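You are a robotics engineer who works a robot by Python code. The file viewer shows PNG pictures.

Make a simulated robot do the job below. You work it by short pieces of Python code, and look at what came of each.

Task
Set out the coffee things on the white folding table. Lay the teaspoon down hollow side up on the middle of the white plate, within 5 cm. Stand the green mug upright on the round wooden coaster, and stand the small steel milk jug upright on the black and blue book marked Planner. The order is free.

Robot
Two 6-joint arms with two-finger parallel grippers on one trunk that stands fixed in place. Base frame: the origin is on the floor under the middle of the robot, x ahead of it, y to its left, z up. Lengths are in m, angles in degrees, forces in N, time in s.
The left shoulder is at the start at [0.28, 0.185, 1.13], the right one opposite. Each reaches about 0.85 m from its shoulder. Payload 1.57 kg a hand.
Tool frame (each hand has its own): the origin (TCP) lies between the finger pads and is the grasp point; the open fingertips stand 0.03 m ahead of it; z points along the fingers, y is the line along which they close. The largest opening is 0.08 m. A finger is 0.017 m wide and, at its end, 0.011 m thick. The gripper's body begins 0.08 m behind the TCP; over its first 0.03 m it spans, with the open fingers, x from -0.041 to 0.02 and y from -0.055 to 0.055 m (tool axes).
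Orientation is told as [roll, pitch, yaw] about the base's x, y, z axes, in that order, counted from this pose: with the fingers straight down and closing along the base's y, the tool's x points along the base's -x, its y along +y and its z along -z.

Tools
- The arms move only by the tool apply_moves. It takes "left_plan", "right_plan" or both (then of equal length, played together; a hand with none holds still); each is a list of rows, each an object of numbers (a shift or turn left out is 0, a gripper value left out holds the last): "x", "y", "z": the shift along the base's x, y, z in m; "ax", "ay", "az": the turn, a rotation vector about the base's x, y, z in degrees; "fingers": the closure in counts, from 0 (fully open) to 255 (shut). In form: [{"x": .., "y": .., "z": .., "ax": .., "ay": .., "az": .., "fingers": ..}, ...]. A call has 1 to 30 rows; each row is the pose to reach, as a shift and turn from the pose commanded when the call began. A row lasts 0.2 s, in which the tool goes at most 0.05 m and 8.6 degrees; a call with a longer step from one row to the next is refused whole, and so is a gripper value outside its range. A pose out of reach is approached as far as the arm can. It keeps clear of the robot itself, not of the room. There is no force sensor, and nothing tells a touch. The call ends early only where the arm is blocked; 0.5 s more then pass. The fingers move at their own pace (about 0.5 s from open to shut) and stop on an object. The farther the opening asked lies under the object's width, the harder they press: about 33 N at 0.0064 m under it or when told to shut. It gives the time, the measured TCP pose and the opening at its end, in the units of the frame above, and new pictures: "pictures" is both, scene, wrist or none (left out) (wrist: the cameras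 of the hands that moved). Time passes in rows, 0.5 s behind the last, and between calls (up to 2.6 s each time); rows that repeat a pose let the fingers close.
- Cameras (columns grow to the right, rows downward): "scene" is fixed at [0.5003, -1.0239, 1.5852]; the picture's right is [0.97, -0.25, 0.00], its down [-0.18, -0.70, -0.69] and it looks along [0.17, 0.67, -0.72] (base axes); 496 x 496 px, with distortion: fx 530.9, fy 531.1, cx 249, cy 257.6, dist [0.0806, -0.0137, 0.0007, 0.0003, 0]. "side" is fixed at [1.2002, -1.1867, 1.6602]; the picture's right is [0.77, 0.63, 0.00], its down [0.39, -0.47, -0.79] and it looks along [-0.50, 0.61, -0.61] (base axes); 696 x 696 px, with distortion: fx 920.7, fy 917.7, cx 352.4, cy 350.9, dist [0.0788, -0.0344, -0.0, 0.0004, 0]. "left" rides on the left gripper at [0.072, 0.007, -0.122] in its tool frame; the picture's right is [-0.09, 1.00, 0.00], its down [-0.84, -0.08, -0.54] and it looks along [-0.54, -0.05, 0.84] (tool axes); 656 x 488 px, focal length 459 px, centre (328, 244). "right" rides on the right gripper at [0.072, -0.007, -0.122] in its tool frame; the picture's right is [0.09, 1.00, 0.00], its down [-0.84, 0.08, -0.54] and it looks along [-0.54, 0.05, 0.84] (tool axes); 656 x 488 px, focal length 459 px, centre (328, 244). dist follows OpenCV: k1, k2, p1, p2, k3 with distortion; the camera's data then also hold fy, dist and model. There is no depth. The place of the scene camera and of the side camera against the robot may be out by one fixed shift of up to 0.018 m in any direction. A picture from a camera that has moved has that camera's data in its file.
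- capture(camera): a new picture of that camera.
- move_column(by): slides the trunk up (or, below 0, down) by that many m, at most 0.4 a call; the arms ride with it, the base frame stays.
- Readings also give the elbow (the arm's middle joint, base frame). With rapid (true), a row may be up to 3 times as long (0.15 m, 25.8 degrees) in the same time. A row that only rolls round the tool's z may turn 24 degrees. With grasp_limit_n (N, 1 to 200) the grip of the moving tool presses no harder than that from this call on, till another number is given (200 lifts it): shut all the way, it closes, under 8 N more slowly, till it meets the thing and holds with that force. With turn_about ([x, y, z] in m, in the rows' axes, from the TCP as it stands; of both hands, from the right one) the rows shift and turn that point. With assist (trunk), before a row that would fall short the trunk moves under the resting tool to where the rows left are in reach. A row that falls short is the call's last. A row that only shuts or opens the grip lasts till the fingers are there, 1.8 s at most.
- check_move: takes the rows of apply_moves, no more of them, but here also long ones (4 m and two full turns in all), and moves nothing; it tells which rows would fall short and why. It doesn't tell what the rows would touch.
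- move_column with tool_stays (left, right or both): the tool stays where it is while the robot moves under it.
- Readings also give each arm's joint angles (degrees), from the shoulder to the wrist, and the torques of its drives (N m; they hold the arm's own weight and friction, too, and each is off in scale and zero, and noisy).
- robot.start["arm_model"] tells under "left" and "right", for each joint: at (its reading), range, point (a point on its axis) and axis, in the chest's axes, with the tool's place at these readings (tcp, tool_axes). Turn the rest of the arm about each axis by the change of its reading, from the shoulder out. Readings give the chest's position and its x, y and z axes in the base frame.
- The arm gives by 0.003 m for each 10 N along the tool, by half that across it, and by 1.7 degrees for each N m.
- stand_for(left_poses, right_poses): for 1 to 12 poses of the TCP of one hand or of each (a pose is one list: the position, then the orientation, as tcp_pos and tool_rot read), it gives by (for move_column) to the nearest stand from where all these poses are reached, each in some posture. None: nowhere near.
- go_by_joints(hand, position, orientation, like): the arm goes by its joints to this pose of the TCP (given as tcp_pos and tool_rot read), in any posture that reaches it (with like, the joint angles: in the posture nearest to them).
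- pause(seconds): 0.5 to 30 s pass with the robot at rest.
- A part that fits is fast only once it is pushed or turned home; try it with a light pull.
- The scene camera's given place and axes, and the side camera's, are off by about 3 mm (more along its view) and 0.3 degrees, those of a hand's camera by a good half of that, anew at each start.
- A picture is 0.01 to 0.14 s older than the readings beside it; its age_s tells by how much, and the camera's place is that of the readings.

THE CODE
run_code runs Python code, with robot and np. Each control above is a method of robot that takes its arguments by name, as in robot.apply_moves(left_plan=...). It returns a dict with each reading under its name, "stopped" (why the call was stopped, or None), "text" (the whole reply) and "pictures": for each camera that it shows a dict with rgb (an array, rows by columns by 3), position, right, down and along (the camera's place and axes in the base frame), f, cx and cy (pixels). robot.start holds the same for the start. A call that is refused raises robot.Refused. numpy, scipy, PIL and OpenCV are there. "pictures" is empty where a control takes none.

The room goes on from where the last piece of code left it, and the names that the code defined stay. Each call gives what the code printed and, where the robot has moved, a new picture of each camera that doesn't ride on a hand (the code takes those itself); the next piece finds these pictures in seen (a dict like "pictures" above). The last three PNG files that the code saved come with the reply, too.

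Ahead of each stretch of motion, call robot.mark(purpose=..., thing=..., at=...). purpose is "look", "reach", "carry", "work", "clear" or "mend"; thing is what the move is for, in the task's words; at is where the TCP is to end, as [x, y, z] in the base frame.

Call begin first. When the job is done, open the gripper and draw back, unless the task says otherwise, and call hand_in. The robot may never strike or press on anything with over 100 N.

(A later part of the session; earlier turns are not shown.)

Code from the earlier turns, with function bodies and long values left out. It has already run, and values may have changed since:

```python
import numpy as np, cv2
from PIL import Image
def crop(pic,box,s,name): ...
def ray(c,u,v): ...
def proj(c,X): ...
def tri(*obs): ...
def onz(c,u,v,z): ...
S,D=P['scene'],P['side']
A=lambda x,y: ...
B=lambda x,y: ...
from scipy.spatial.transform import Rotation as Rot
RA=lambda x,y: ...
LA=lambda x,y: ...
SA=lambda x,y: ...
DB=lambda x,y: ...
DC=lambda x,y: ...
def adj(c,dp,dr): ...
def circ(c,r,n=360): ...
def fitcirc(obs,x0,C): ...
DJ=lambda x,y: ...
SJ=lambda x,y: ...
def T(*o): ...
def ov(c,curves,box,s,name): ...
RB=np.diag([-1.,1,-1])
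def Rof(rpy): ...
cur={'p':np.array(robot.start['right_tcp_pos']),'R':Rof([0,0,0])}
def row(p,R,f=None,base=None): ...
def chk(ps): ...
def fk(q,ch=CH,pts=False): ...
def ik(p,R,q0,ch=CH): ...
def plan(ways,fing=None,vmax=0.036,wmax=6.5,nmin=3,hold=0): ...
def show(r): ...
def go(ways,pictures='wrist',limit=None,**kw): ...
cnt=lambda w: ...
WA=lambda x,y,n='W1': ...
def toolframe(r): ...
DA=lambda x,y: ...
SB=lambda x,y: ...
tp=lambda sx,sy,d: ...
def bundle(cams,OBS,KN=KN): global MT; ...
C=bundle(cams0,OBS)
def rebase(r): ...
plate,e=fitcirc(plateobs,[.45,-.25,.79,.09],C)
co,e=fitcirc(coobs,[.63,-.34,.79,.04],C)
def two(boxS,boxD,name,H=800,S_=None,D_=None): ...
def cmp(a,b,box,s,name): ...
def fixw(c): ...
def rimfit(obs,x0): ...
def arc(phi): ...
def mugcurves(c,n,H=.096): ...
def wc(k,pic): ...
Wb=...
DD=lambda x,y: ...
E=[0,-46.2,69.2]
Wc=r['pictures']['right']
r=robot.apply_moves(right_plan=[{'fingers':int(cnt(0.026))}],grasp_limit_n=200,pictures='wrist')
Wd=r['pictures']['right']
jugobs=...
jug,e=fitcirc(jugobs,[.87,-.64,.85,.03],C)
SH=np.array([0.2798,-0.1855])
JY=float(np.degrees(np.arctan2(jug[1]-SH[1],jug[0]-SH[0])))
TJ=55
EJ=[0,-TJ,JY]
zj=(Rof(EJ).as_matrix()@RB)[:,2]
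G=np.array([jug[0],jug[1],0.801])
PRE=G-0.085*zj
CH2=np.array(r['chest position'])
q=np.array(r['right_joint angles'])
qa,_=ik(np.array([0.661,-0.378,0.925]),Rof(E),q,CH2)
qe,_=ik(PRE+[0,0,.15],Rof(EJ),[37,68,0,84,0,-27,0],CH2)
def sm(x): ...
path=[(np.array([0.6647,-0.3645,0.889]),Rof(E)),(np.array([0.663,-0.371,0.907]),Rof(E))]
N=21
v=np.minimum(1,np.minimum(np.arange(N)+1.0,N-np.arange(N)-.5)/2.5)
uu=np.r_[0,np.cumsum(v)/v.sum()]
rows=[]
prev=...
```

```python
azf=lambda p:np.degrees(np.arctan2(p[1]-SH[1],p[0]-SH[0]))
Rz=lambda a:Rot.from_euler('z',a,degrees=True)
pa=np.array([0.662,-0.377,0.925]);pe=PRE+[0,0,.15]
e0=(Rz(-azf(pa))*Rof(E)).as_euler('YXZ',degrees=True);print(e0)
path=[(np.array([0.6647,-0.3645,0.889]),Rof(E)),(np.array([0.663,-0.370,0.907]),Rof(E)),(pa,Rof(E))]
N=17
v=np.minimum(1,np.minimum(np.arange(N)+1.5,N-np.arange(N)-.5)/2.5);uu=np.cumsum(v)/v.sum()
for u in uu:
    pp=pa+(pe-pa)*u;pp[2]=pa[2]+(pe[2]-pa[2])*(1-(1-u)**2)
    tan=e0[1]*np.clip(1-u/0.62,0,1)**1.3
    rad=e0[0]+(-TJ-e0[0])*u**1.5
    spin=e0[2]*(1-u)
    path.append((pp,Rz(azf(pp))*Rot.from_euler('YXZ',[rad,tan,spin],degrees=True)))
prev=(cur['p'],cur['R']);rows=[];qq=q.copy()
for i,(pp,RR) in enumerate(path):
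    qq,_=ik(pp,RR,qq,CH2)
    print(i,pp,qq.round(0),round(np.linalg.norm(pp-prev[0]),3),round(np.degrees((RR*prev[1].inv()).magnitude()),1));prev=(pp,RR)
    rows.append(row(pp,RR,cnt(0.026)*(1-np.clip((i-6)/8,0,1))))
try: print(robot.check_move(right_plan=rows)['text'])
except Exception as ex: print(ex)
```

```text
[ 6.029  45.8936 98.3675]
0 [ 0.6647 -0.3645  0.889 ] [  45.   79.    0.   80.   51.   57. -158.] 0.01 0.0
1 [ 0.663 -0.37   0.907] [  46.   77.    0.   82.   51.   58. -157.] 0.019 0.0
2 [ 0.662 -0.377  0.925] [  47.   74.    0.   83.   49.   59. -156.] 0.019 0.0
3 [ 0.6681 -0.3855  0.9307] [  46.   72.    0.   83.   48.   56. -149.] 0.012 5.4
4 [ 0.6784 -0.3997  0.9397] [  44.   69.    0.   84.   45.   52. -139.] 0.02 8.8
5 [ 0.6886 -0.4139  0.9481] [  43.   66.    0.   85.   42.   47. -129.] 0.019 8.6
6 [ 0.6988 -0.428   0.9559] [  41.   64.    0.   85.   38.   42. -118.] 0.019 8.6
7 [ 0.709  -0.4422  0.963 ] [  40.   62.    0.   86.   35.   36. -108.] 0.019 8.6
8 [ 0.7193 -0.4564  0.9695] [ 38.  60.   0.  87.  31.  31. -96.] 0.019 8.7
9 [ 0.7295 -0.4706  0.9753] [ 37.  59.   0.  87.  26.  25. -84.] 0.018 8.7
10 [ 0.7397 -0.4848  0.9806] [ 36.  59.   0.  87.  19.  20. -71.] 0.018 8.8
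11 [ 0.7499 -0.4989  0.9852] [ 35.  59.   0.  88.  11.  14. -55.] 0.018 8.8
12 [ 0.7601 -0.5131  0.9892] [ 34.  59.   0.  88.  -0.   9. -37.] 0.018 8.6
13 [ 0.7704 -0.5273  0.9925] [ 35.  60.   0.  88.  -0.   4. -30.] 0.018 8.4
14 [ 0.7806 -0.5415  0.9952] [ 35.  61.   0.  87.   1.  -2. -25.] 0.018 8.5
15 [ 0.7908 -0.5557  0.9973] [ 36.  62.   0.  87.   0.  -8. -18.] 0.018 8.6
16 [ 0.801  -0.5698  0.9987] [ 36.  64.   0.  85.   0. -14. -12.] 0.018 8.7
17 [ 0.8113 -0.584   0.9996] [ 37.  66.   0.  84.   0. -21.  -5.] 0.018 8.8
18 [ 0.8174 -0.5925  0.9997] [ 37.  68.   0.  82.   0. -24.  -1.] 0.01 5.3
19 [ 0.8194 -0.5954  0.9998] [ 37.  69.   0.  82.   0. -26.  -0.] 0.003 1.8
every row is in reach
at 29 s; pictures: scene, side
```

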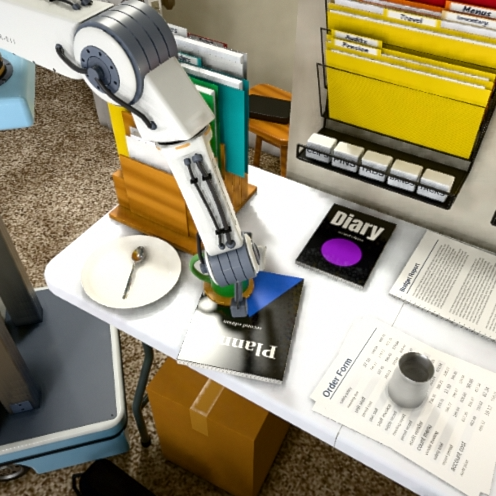

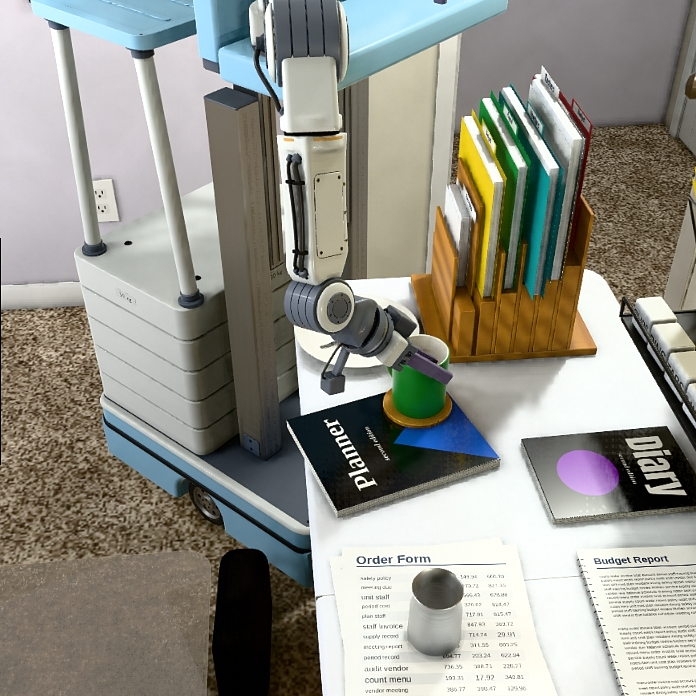

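```python
path=path[:3];N=20
v=np.minimum(1,np.minimum(np.arange(N)+1.5,N-np.arange(N)-.5)/2.5);uu=np.cumsum(v)/v.sum()
for u in uu:
    pp=pa+(pe-pa)*u;pp[2]=pa[2]+(pe[2]-pa[2])*(1-(1-u)**2)
    path.append((pp,Rz(azf(pp))*Rot.from_euler('YXZ',[e0[0]+(-TJ-e0[0])*u**1.5,e0[1]*np.clip(1-u/0.60,0,1)**1.3,e0[2]*(1-u)],degrees=True)))
rows=[row(pp,RR,cnt(0.026)*(1-np.clip((i-6)/8,0,1))) for i,(pp,RR) in enumerate(path)]
t=robot.check_move(right_plan=rows)['text'];print(t)
if 'short' not in t:
    robot.mark(purpose='reach',thing='steel milk jug',at=G.round(4).tolist())
    r=robot.apply_moves(right_plan=rows,pictures='wrist');show(r);cur['p'],cur['R']=path[-1]
    We=r['pictures']['right']
    if r['stopped'] is None and np.linalg.norm(np.array(r['right_tcp_pos'])-cur['p'])<.006 and abs(r['right_joint angles'][4])<15:
        r=robot.move_column(by=-0.15);show(r);cur['p']=cur['p']-[0,0,.15]
        Wf=robot.capture(camera='right')['pictures']['right'];Image.fromarray(Wf['rgb']).resize((1312,976),Image.BICUBIC).save('w.png')
```

```text
every row is in reach
{'stopped': None, 'time': 33.7, 'left_tcp_pos': [0.4387, -0.0092, 1.2683], 'right_tcp_pos': [0.8185, -0.5964, 1.0015], 'right_tool_rot': [-0.1, -54.8, -37.2], 'right_grip_width': 0.0797, 'right_joint angles': [37.4, 68.5, 0.0, 81.9, -0.2, -25.3, 0.1], 'right_joint torques': [-0.2, -17.64, -0.16, -4.32, -0.19, -1.09, 0.05], 'chest position': [0.2797, -0.001, 1.2798]}
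{'stopped': None, 'time': 36.2, 'left_tcp_pos': [0.4384, -0.0071, 1.1193], 'right_tcp_pos': [0.8189, -0.5967, 0.8512], 'right_tool_rot': [-0.1, -54.8, -37.2], 'right_grip_width': 0.0797, 'right_joint angles': [37.4, 68.7, 0.0, 81.7, -0.2, -25.2, 0.0], 'right_joint torques': [-0.27, -17.83, -0.12, -4.35, -0.23, -1.11, 0.01], 'chest position': [0.2803, -0.0015, 1.1311]}
at 36 s; pictures: scene, side, w.png
```

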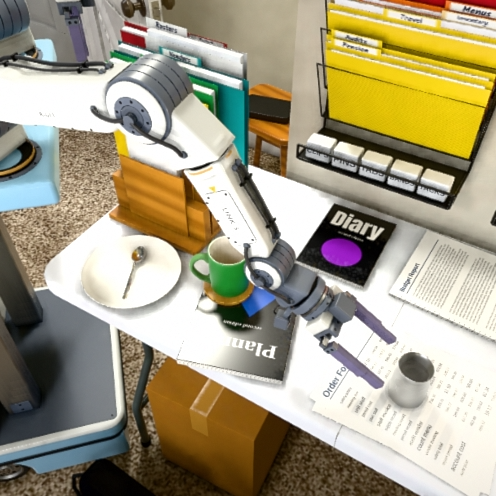

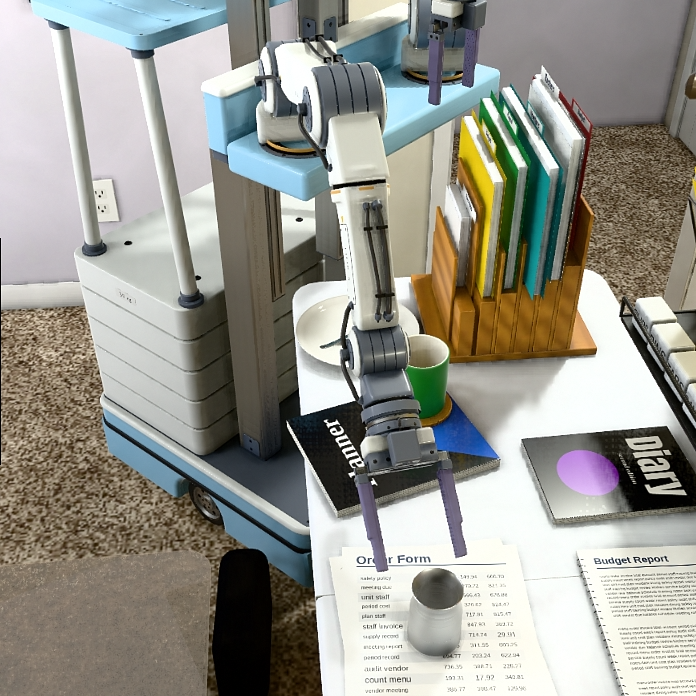

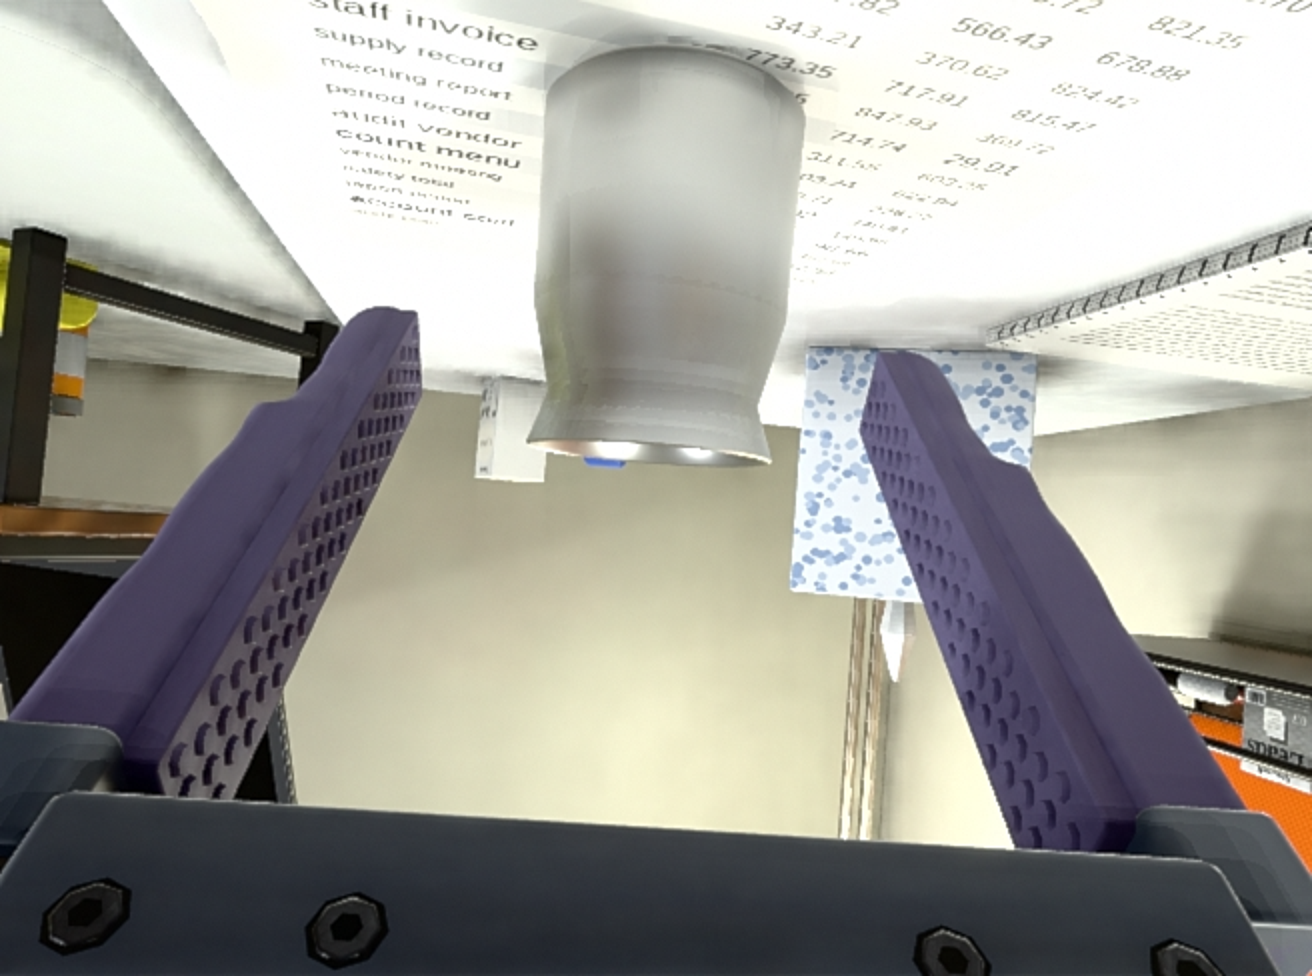

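```python
C['Wf']=fixw(Wf);p,M=toolframe(r)
ax=np.array([np.cos(np.radians(JY)),np.sin(np.radians(JY)),0]);lat=np.array([-ax[1],ax[0],0])
for nm,a,b in[('foot',(546,95),(805,108)),('mid',(540,190),(798,205)),('shoulder',(535,285),(788,300)),('neck',(547,392),(759,405)),('rim',(528,442),(772,460))]:
    o=[]
    for x,y in(a,b):
        oo,d=ray(C['Wf'],x/2-.5,y/2-.5);X=oo+d*((jug[:3]-oo)@ax)/(d@ax);o.append(((X-jug[:3])@lat,X[2]))
    print(nm,'lat centre %.4f width %.4f z %.4f'%((o[0][0]+o[1][0])/2,o[1][0]-o[0][0],(o[0][1]+o[1][1])/2))
print('tcp lat',(p-jug[:3])@lat,'cmd lat',(cur['p']-jug[:3])@lat)
print(fitcirc(jugobs+[WA(528,442,'Wf'),WA(772,460,'Wf')]*3,[.87,-.64,.85,.03],C))
print(onz(C['Wf'],340,22,.7615))
```

```text
foot lat centre 0.0020 width 0.0607 z 0.7629
mid lat centre 0.0021 width 0.0602 z 0.7857
shoulder lat centre 0.0020 width 0.0588 z 0.8081
neck lat centre 0.0018 width 0.0490 z 0.8328
rim lat centre 0.0020 width 0.0564 z 0.8450
tcp lat -0.001391258758901662 cmd lat 6.533378414116638e-17
(array([ 0.8753, -0.6364,  0.8453,  0.0276]), array([ 1. , -0.1, -0.8, -0.1,  0.7, -0.8,  0.7, -0.4, -0.4,  0.2,  0.6, -0. , -0.7, -1.6, -0.5,  1. , -0.5,  1. , -0.5,  1. ]))
[ 0.8575 -0.6228  0.7615]
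at 36 s; pictures: none, as the robot has not moved
```

```python
G=np.array([jug[0],jug[1],0.796])+0.0022*lat
robot.mark(purpose='reach',thing='steel milk jug',at=G.round(4).tolist())
r=go([(G-0.04*zj,EJ),(G,EJ)],vmax=0.022)
Wg=r['pictures']['right']
err=np.array(r['right_tcp_pos'])-G;print(err,err@lat)
if r['stopped'] is None and np.linalg.norm(err)<0.005:
    r=robot.apply_moves(right_plan=[{'fingers':255}],pictures='wrist');show(r);rj=r
    Wh=r['pictures']['right'];cmp(Wg,Wh,(130,0,530,420),1.8,'w.png')
```

```text
6 rows
{'stopped': None, 'time': 37.8, 'left_tcp_pos': [0.4385, -0.0071, 1.1191], 'right_tcp_pos': [0.8749, -0.6363, 0.7958], 'right_tool_rot': [-0.1, -54.8, -37.2], 'right_grip_width': 0.0797, 'right_joint angles': [37.2, 88.2, 0.0, 46.2, 0.5, -9.2, -0.5], 'right_joint torques': [-0.09, -19.25, -0.16, -5.44, -0.33, -1.02, 0.04], 'chest position': [0.2803, -0.0015, 1.1311]}
[-0.0013 -0.0006 -0.0002] -0.0012558244325316444
{'stopped': None, 'time': 38.7, 'left_tcp_pos': [0.4384, -0.0071, 1.119], 'right_tcp_pos': [0.8752, -0.6365, 0.7959], 'right_tool_rot': [-0.1, -54.9, -37.3], 'right_grip_width': 0.0576, 'right_joint angles': [37.2, 88.3, 0.0, 46.1, 0.1, -9.4, -0.1], 'right_joint torques': [-0.1, -19.15, -0.15, -5.23, -0.18, -0.84, -0.02], 'chest position': [0.2803, -0.0015, 1.1311]}
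at 39 s; pictures: scene, side, w.png
```

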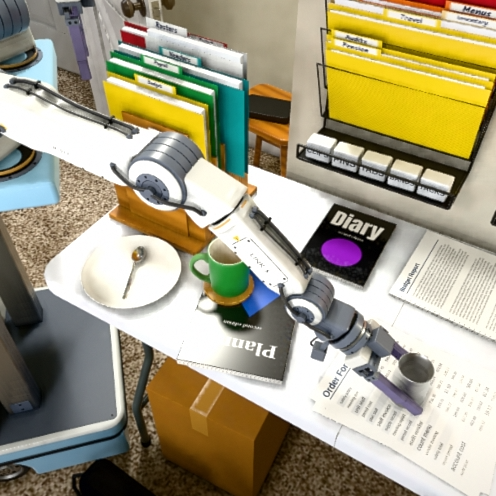

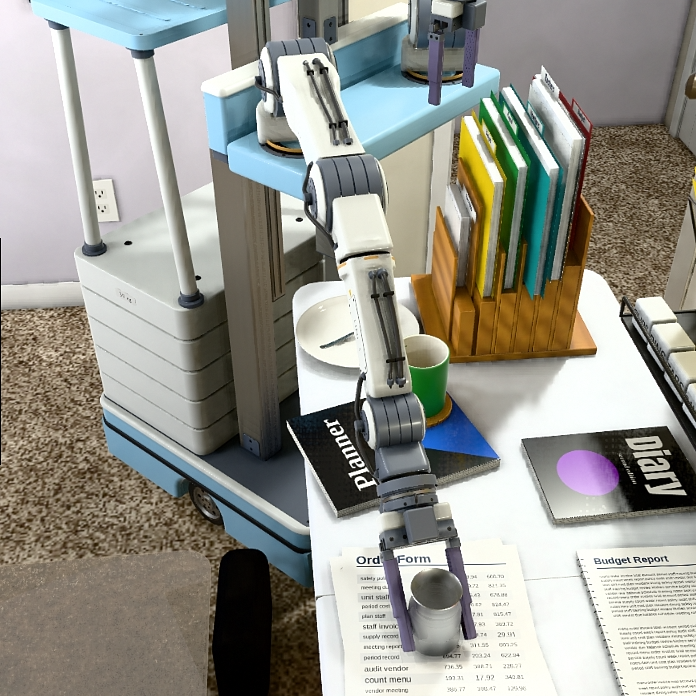

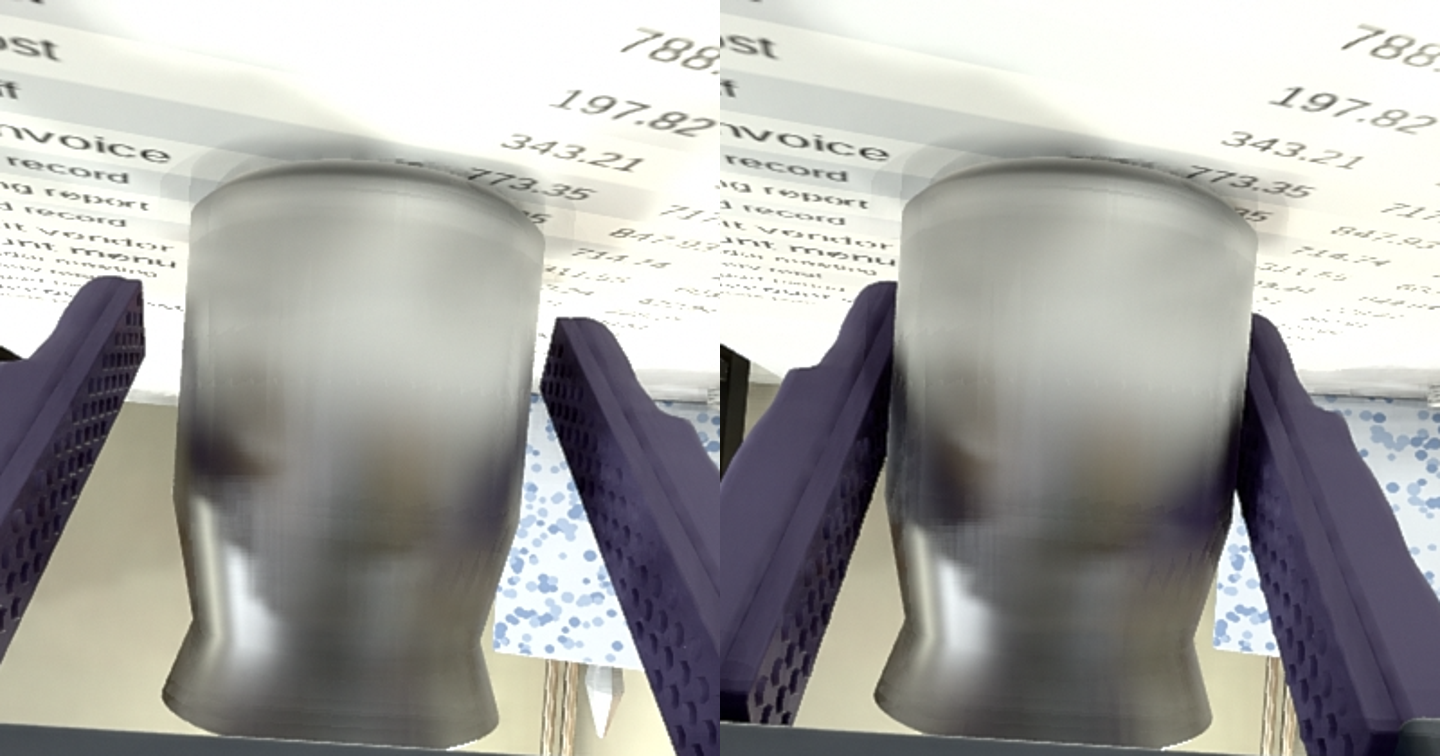

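```python
TG=np.array([0.646,-0.480,0.807]);EP=[0,-TJ,-20]
robot.mark(purpose='carry',thing='steel milk jug',at=TG.tolist())
r=go([(G+[0,0,0.012],EJ),(G+[0,0,0.036]-0.012*ax,EJ)],vmax=0.014)
Wi=r['pictures']['right'];cmp(Wh,Wi,(130,0,530,420),1.8,'w.png')
o,d=ray(fixw(Wh),130+(1075-720)/1.8,158/1.8);X=o+d*((jug[:3]-0.027*ax-o)@ax)/(d@ax);print('foot',X)
```

```text
5 rows
{'stopped': None, 'time': 40.2, 'left_tcp_pos': [0.4385, -0.0072, 1.119], 'right_tcp_pos': [0.8644, -0.6283, 0.8334], 'right_tool_rot': [-0.1, -54.9, -37.3], 'right_grip_width': 0.0576, 'right_joint angles': [37.2, 79.3, 0.0, 59.1, 0.2, -13.4, -0.1], 'right_joint torques': [-0.34, -20.67, -0.16, -5.07, -0.26, -1.13, 0.01], 'chest position': [0.2803, -0.0015, 1.1311]}
foot [ 0.8522 -0.6227  0.7634]
at 40 s; pictures: scene, side, w.png
```

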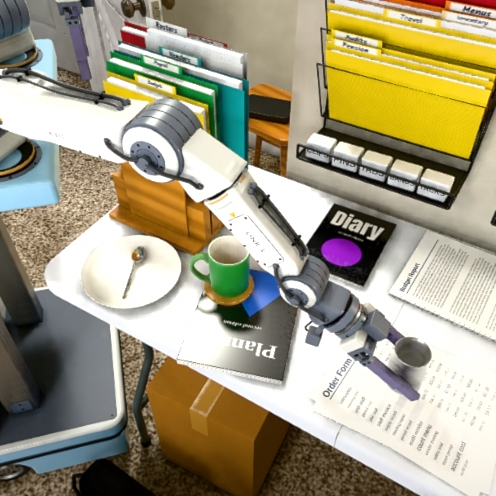

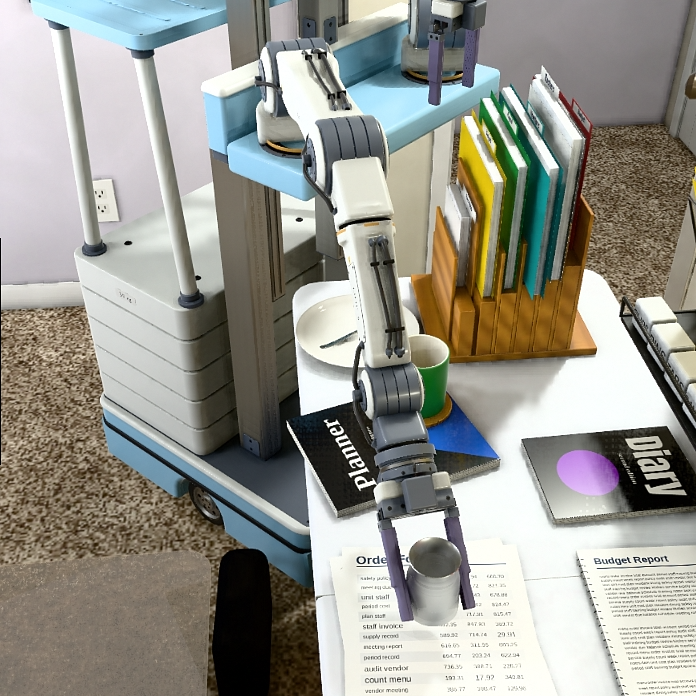

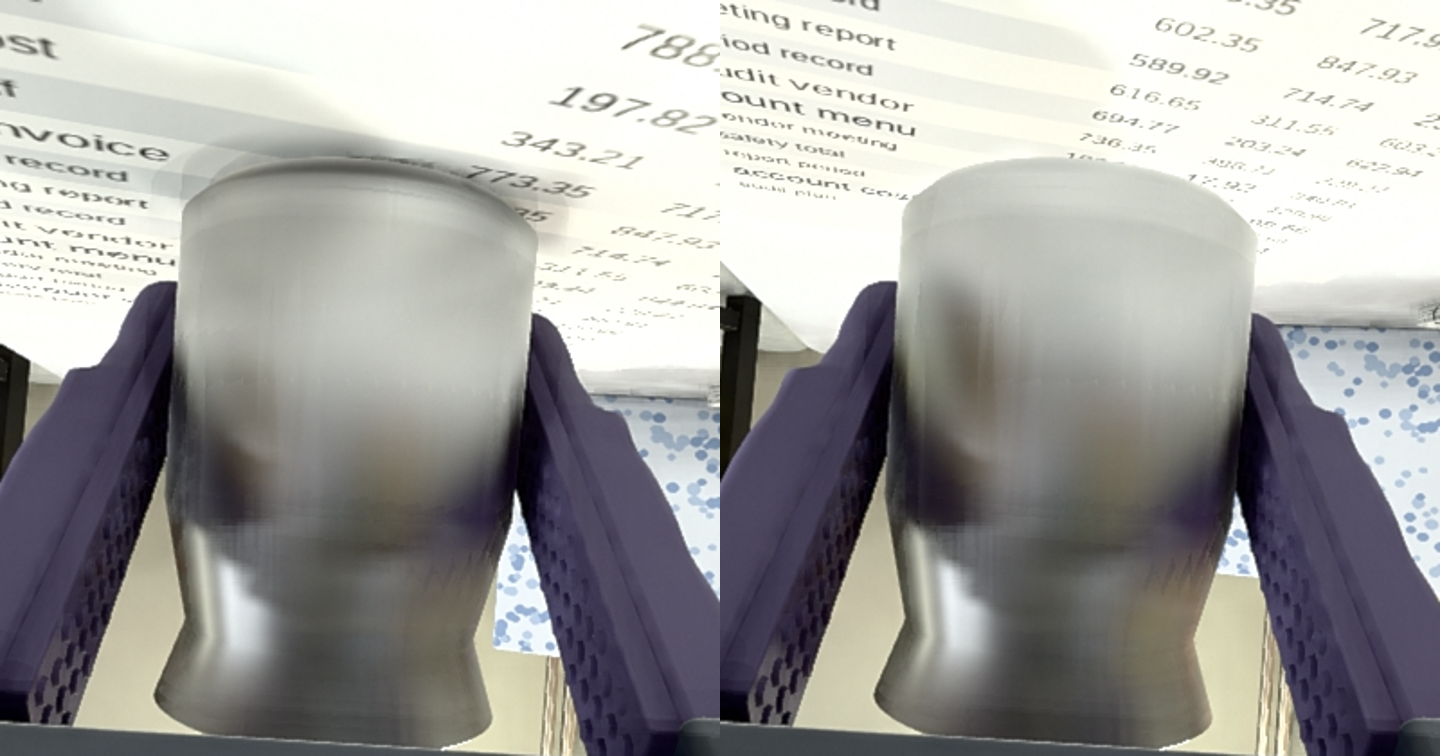

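```python
ways=[([0.765,-0.562,0.842],[0,-TJ,-31]),([0.668,-0.494,0.836],[0,-TJ,-21]),([0.646,-0.480,0.820],EP),([0.646,-0.480,0.8085],EP)]
rows,pp,ee=plan(ways,vmax=0.026)
g=np.array([[x,y,z] for x in np.linspace(-.06,.045,6) for y in np.linspace(-.06,.06,7) for z in np.linspace(-.26,-.08,10)]+[[x,y,z] for x in(.06,.11) for y in(-.025,.015) for z in(-.11,-.16)]+[[0,y,z] for y in(-.056,.056) for z in np.linspace(-.08,.03,6)])
def clear(pp,ee):
    out=[]
    for p_,e_ in zip(pp,ee):
        X=p_+g@(Rof(e_).as_matrix()@RB).T;d=9
        for c,rad in(([.638,-.341],.041),([.58,-.319],.02)):
            d=min(d,np.hypot(np.maximum(np.linalg.norm(X[:,:2]-c,axis=1)-rad,0),np.maximum(X[:,2]-.876,0)).min())
        out.append(d)
    return np.array(out)
cl=clear(pp,ee);print(cl)
if cl.min()>0.015:
    r=go(ways,vmax=0.026)
    Wj=r['pictures']['right'];cmp(Wh,Wj,(130,0,530,420),1.8,'w.png')
    Sj,Dj=two((190,230,320,390),(300,350,470,520),'a.png',H=700)
```

```text
[0.1007 0.0906 0.0799 0.0692 0.0586 0.0484 0.0399 0.0348 0.034  0.0322 0.0284 0.0269 0.0269]
13 rows
{'stopped': None, 'time': 43.3, 'left_tcp_pos': [0.4385, -0.0072, 1.119], 'right_tcp_pos': [0.6457, -0.4798, 0.8099], 'right_tool_rot': [-0.1, -55.1, -20.1], 'right_grip_width': 0.0576, 'right_joint angles': [50.4, 66.0, 0.0, 123.8, -27.6, -63.7, -5.5], 'right_joint torques': [-0.25, -14.24, -0.16, -0.36, -0.28, -1.24, -0.01], 'chest position': [0.2803, -0.0015, 1.1311]}
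at 43 s; pictures: scene, side, w.png, a.png
```

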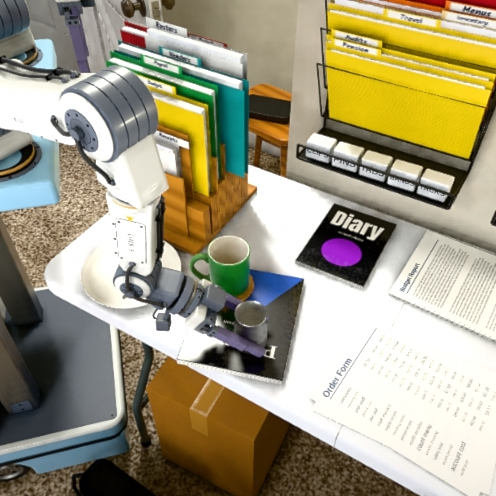

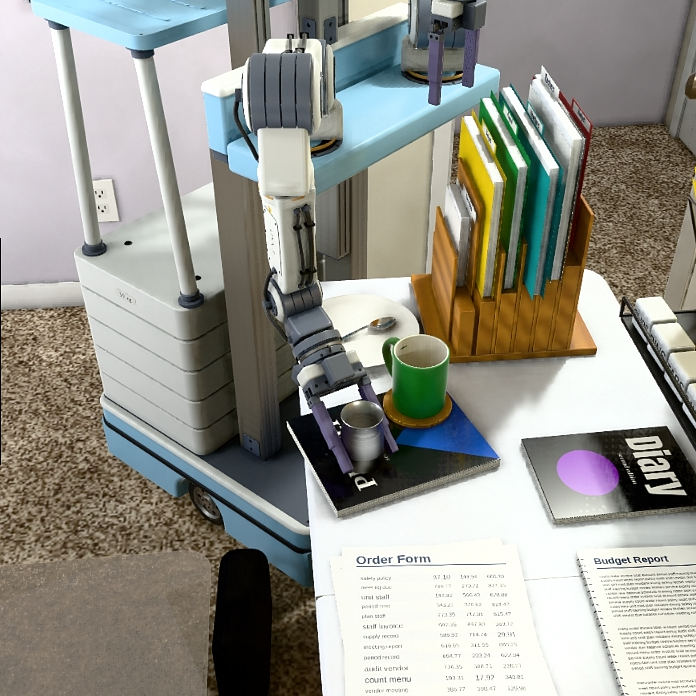

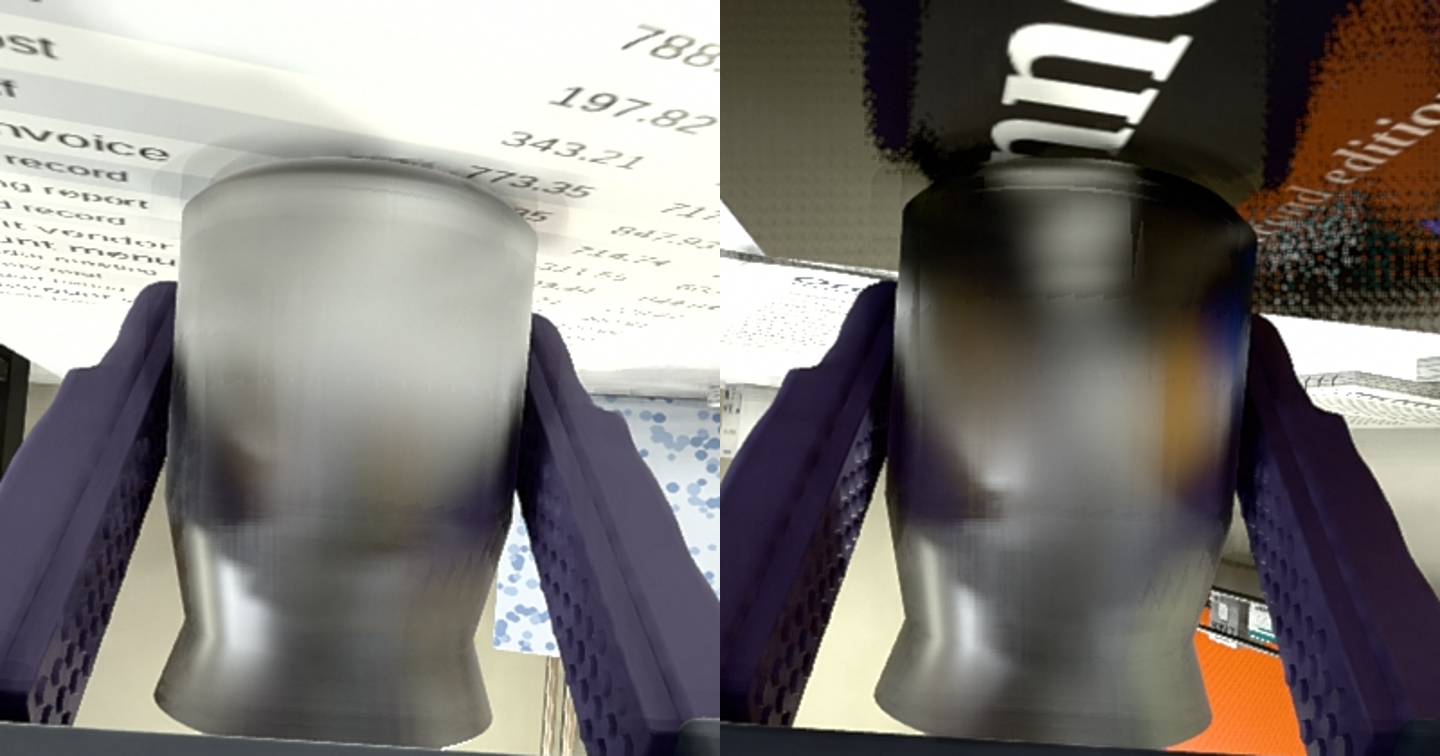

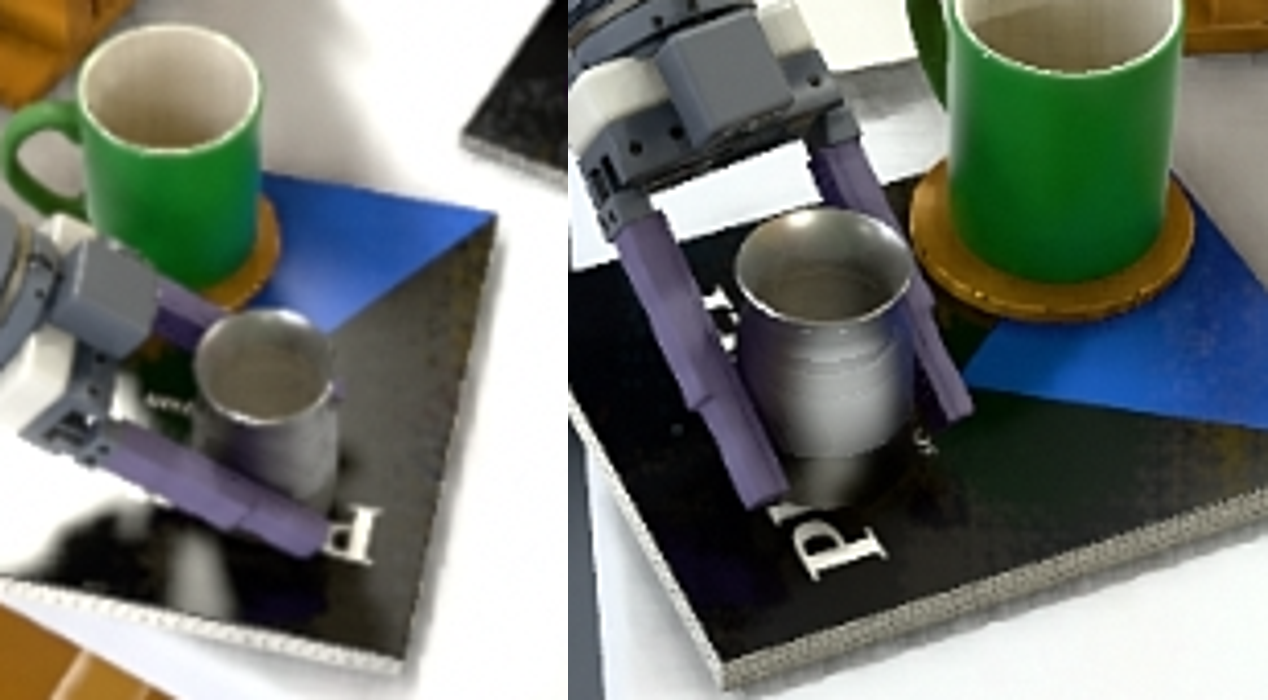

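```python
r=robot.apply_moves(right_plan=[{'z':-0.0025},{'z':-0.0042}],pictures='wrist');show(r);cur['p']=cur['p']-[0,0,0.0042]
Wk=r['pictures']['right'];cmp(Wj,Wk,(130,0,530,420),1.8,'w.png')
```

```text
{'stopped': None, 'time': 44.0, 'left_tcp_pos': [0.4384, -0.007, 1.1191], 'right_tcp_pos': [0.6455, -0.4809, 0.809], 'right_tool_rot': [0.1, -55.2, -20.0], 'right_grip_width': 0.0576, 'right_joint angles': [50.6, 66.5, 0.0, 123.4, -27.8, -63.8, -5.5], 'right_joint torques': [0.07, -11.92, -0.15, 0.07, 0.01, -0.32, -0.04], 'chest position': [0.2801, -0.0013, 1.1313]}
at 44 s; pictures: scene, side, w.png
```

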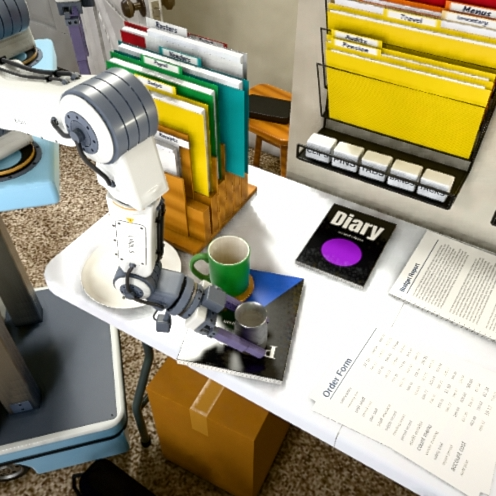

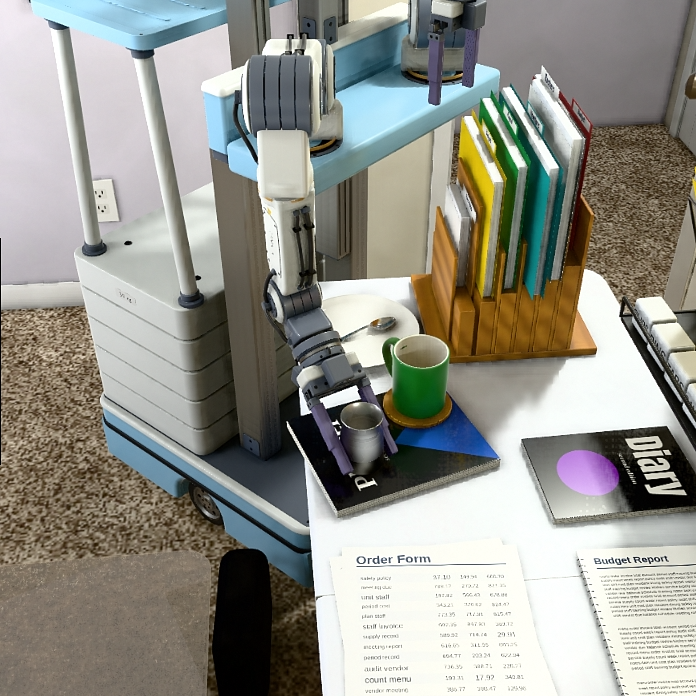

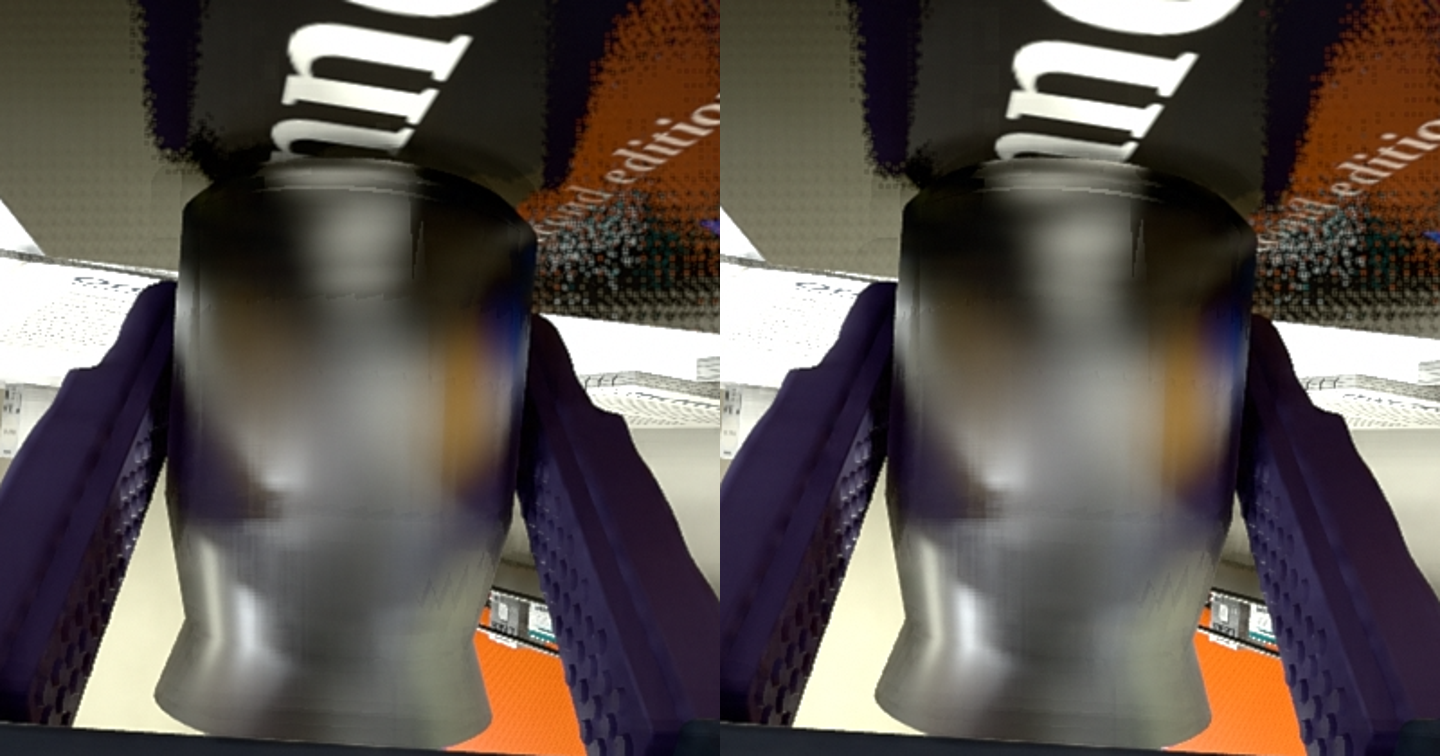

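```python
END=[0.565,-0.485,0.945]
robot.mark(purpose='clear',thing='steel milk jug',at=END)
r=robot.apply_moves(right_plan=[{'z':0.002,'fingers':0},{'z':0.003,'fingers':0}]);show(r);cur['p']=cur['p']+[0,0,0.003]
if r['right_grip_width']>0.075:
    ways=[([0.618,-0.470,0.838],EP),([0.585,-0.468,0.89],[0,-50,-22]),(END,[0,-38,-30])]
    rows,pp,ee=plan(ways,vmax=0.03);cl=clear(pp,ee);print(cl)
    if cl.min()>0.015: r=go(ways,vmax=0.03)
    Wl=r['pictures']['right'];Image.fromarray(Wl['rgb']).resize((1312,976),Image.BICUBIC).save('w.png')
    Sl,Dl=two((70,215,320,400),(280,280,510,525),'a.png',H=700)
```

```text
{'stopped': None, 'time': 44.7, 'left_tcp_pos': [0.4385, -0.0072, 1.1189], 'right_tcp_pos': [0.6452, -0.4809, 0.809], 'right_tool_rot': [0.1, -55.2, -20.0], 'right_grip_width': 0.0798, 'right_joint angles': [50.6, 66.4, 0.0, 123.5, -27.7, -63.9, -5.5], 'right_joint torques': [-0.11, -14.79, -0.14, -0.14, -0.38, -0.91, 0.05], 'chest position': [0.2803, -0.0015, 1.131]}
[0.0267 0.0301 0.0336 0.0385 0.0449 0.0594 0.0757 0.0815]
8 rows
{'stopped': None, 'time': 46.8, 'left_tcp_pos': [0.4384, -0.0071, 1.119], 'right_tcp_pos': [0.5648, -0.4852, 0.9458], 'right_tool_rot': [-0.4, -38.0, -29.6], 'right_grip_width': 0.0798, 'right_joint angles': [54.4, 28.8, 0.0, 139.6, -32.6, -27.8, 9.7], 'right_joint torques': [-0.58, -10.96, -0.2, -2.46, -0.25, -0.7, 0.06], 'chest position': [0.2803, -0.0015, 1.1311]}
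at 47 s; pictures: scene, side, w.png, a.png
```

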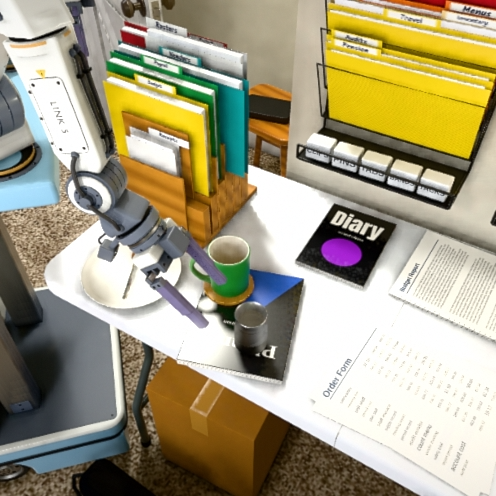

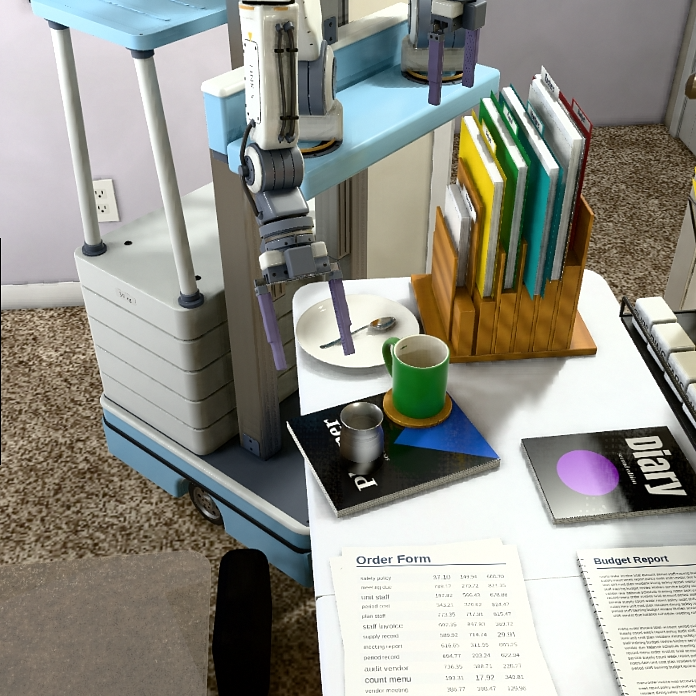

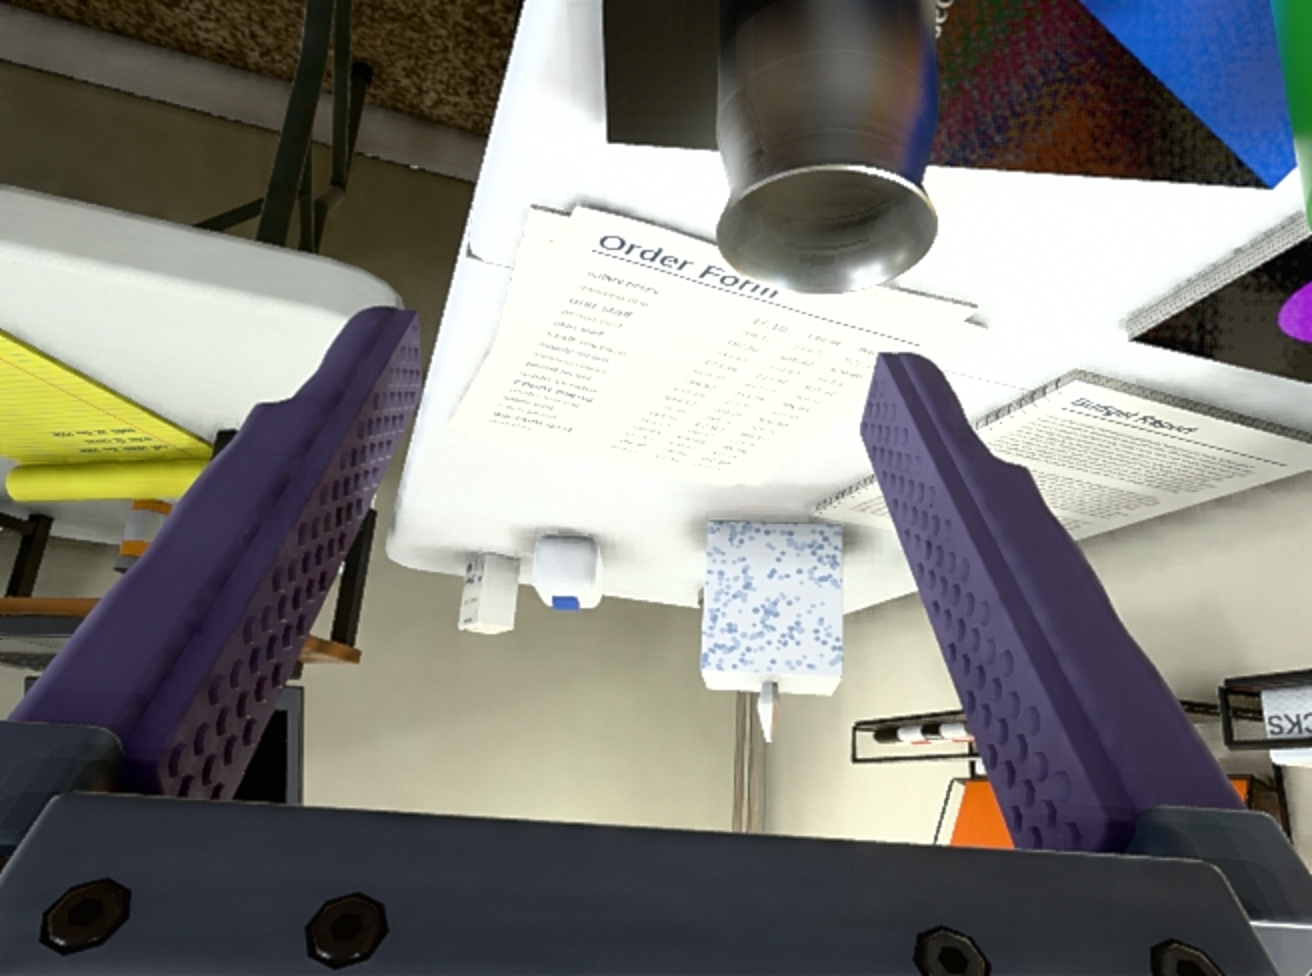

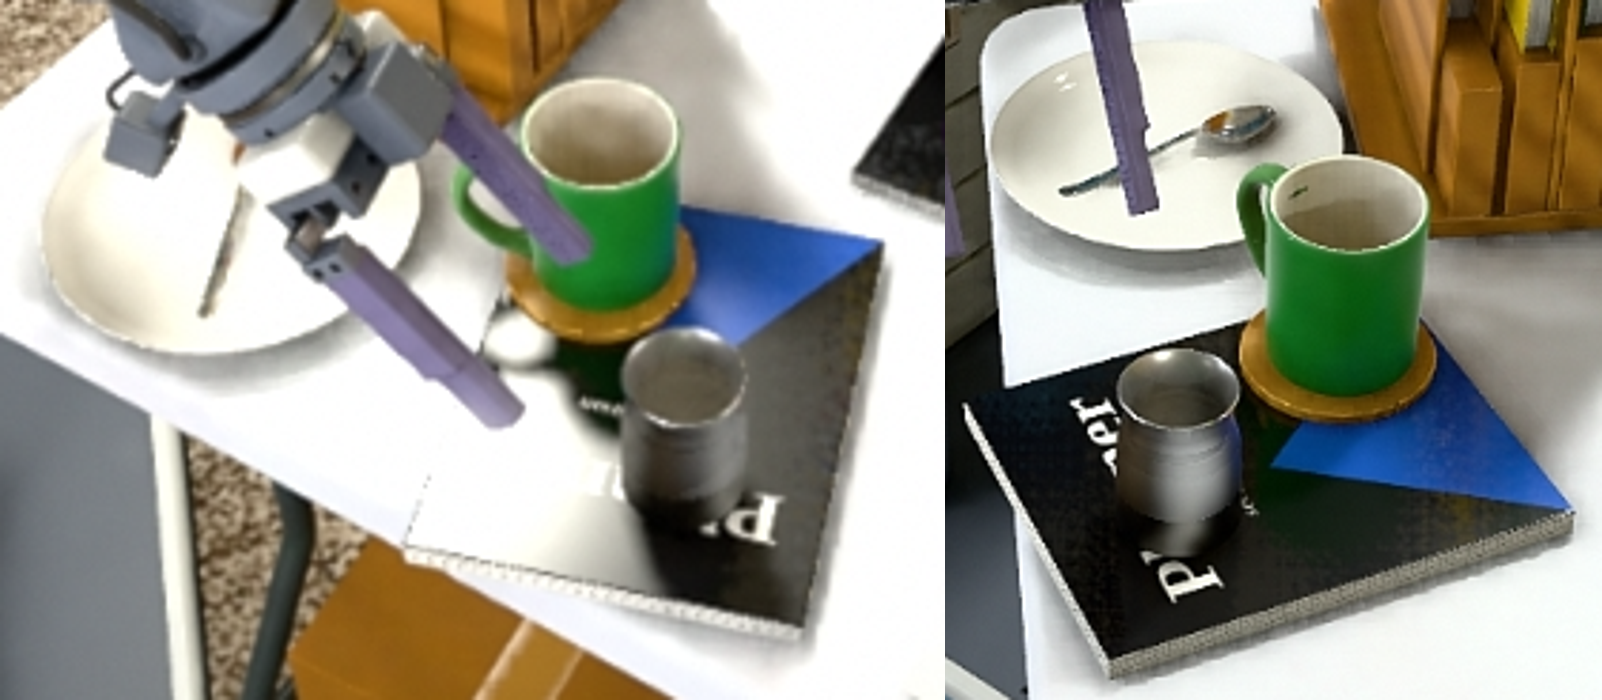

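```python
DL=lambda x,y:(280+(x-945)*245/700-.5,280+y*245/700-.5)
h=onz(C['D'],*DL(1060,192),.771);t=onz(C['D'],*DL(1277,113),.775)
print('spoon middle',(h+t)/2,'off plate centre',np.linalg.norm(((h+t)/2)[:2]-plate[:2]))
m=onz(C['D'],*DL(1349,203),.875);print('mug',m,'off coaster centre',np.linalg.norm(m[:2]-co[:2]))
print('jug',onz(C['D'],*DL(1179,389),.858))
bl=lambda a,b:((a['rgb'].astype(float)+b['rgb'])/2).astype(np.uint8)
Image.fromarray(bl(D,Dl)).crop((270,50,696,696)).resize((852,1292),Image.BICUBIC).save('b.png')
```

```text
spoon middle [ 0.4598 -0.2565  0.773 ] off plate centre 0.004688586223147872
mug [ 0.6388 -0.3416  0.875 ] off coaster centre 0.0014188284799361817
jug [ 0.6476 -0.4838  0.858 ]
at 47 s; pictures: b.png
```

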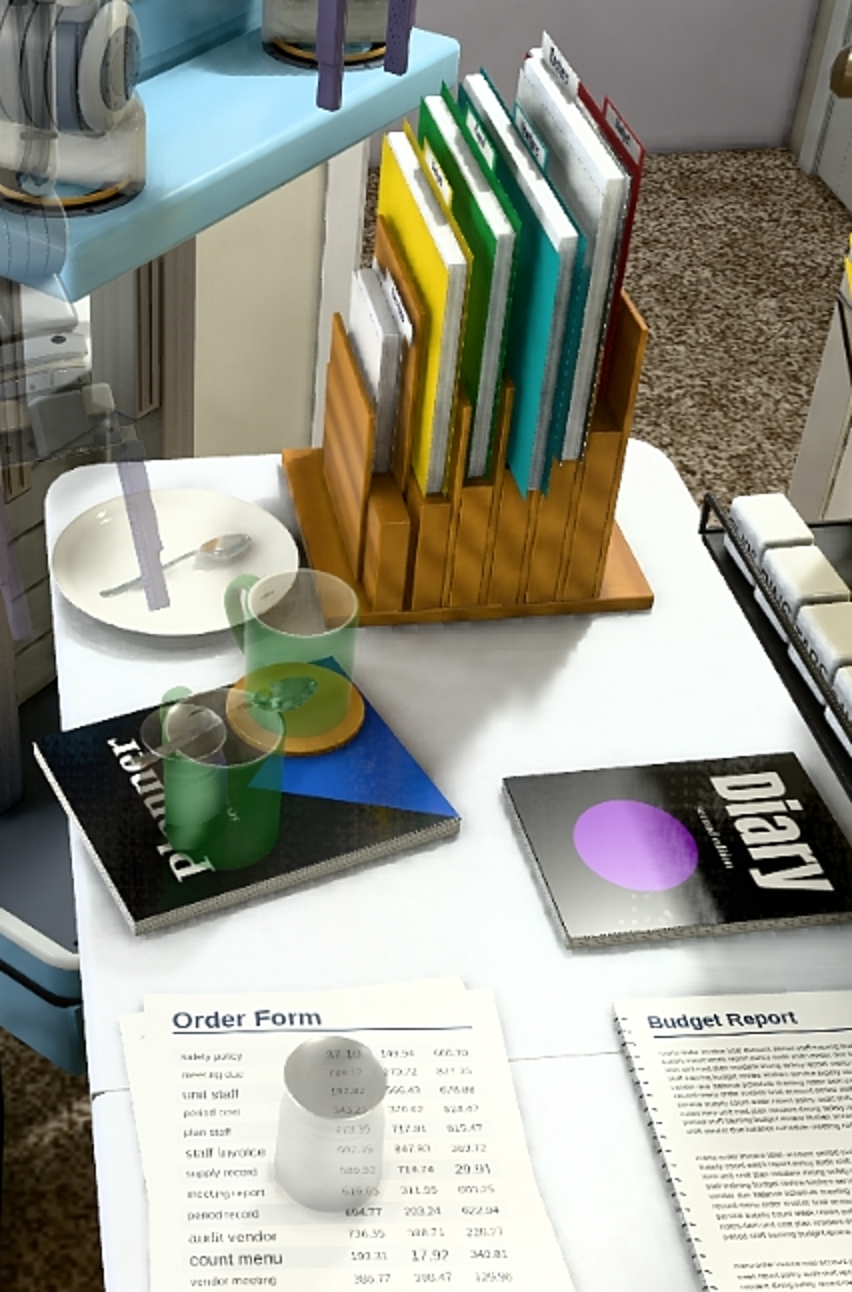

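Request:
hand_in()

```text
Handed in.
```

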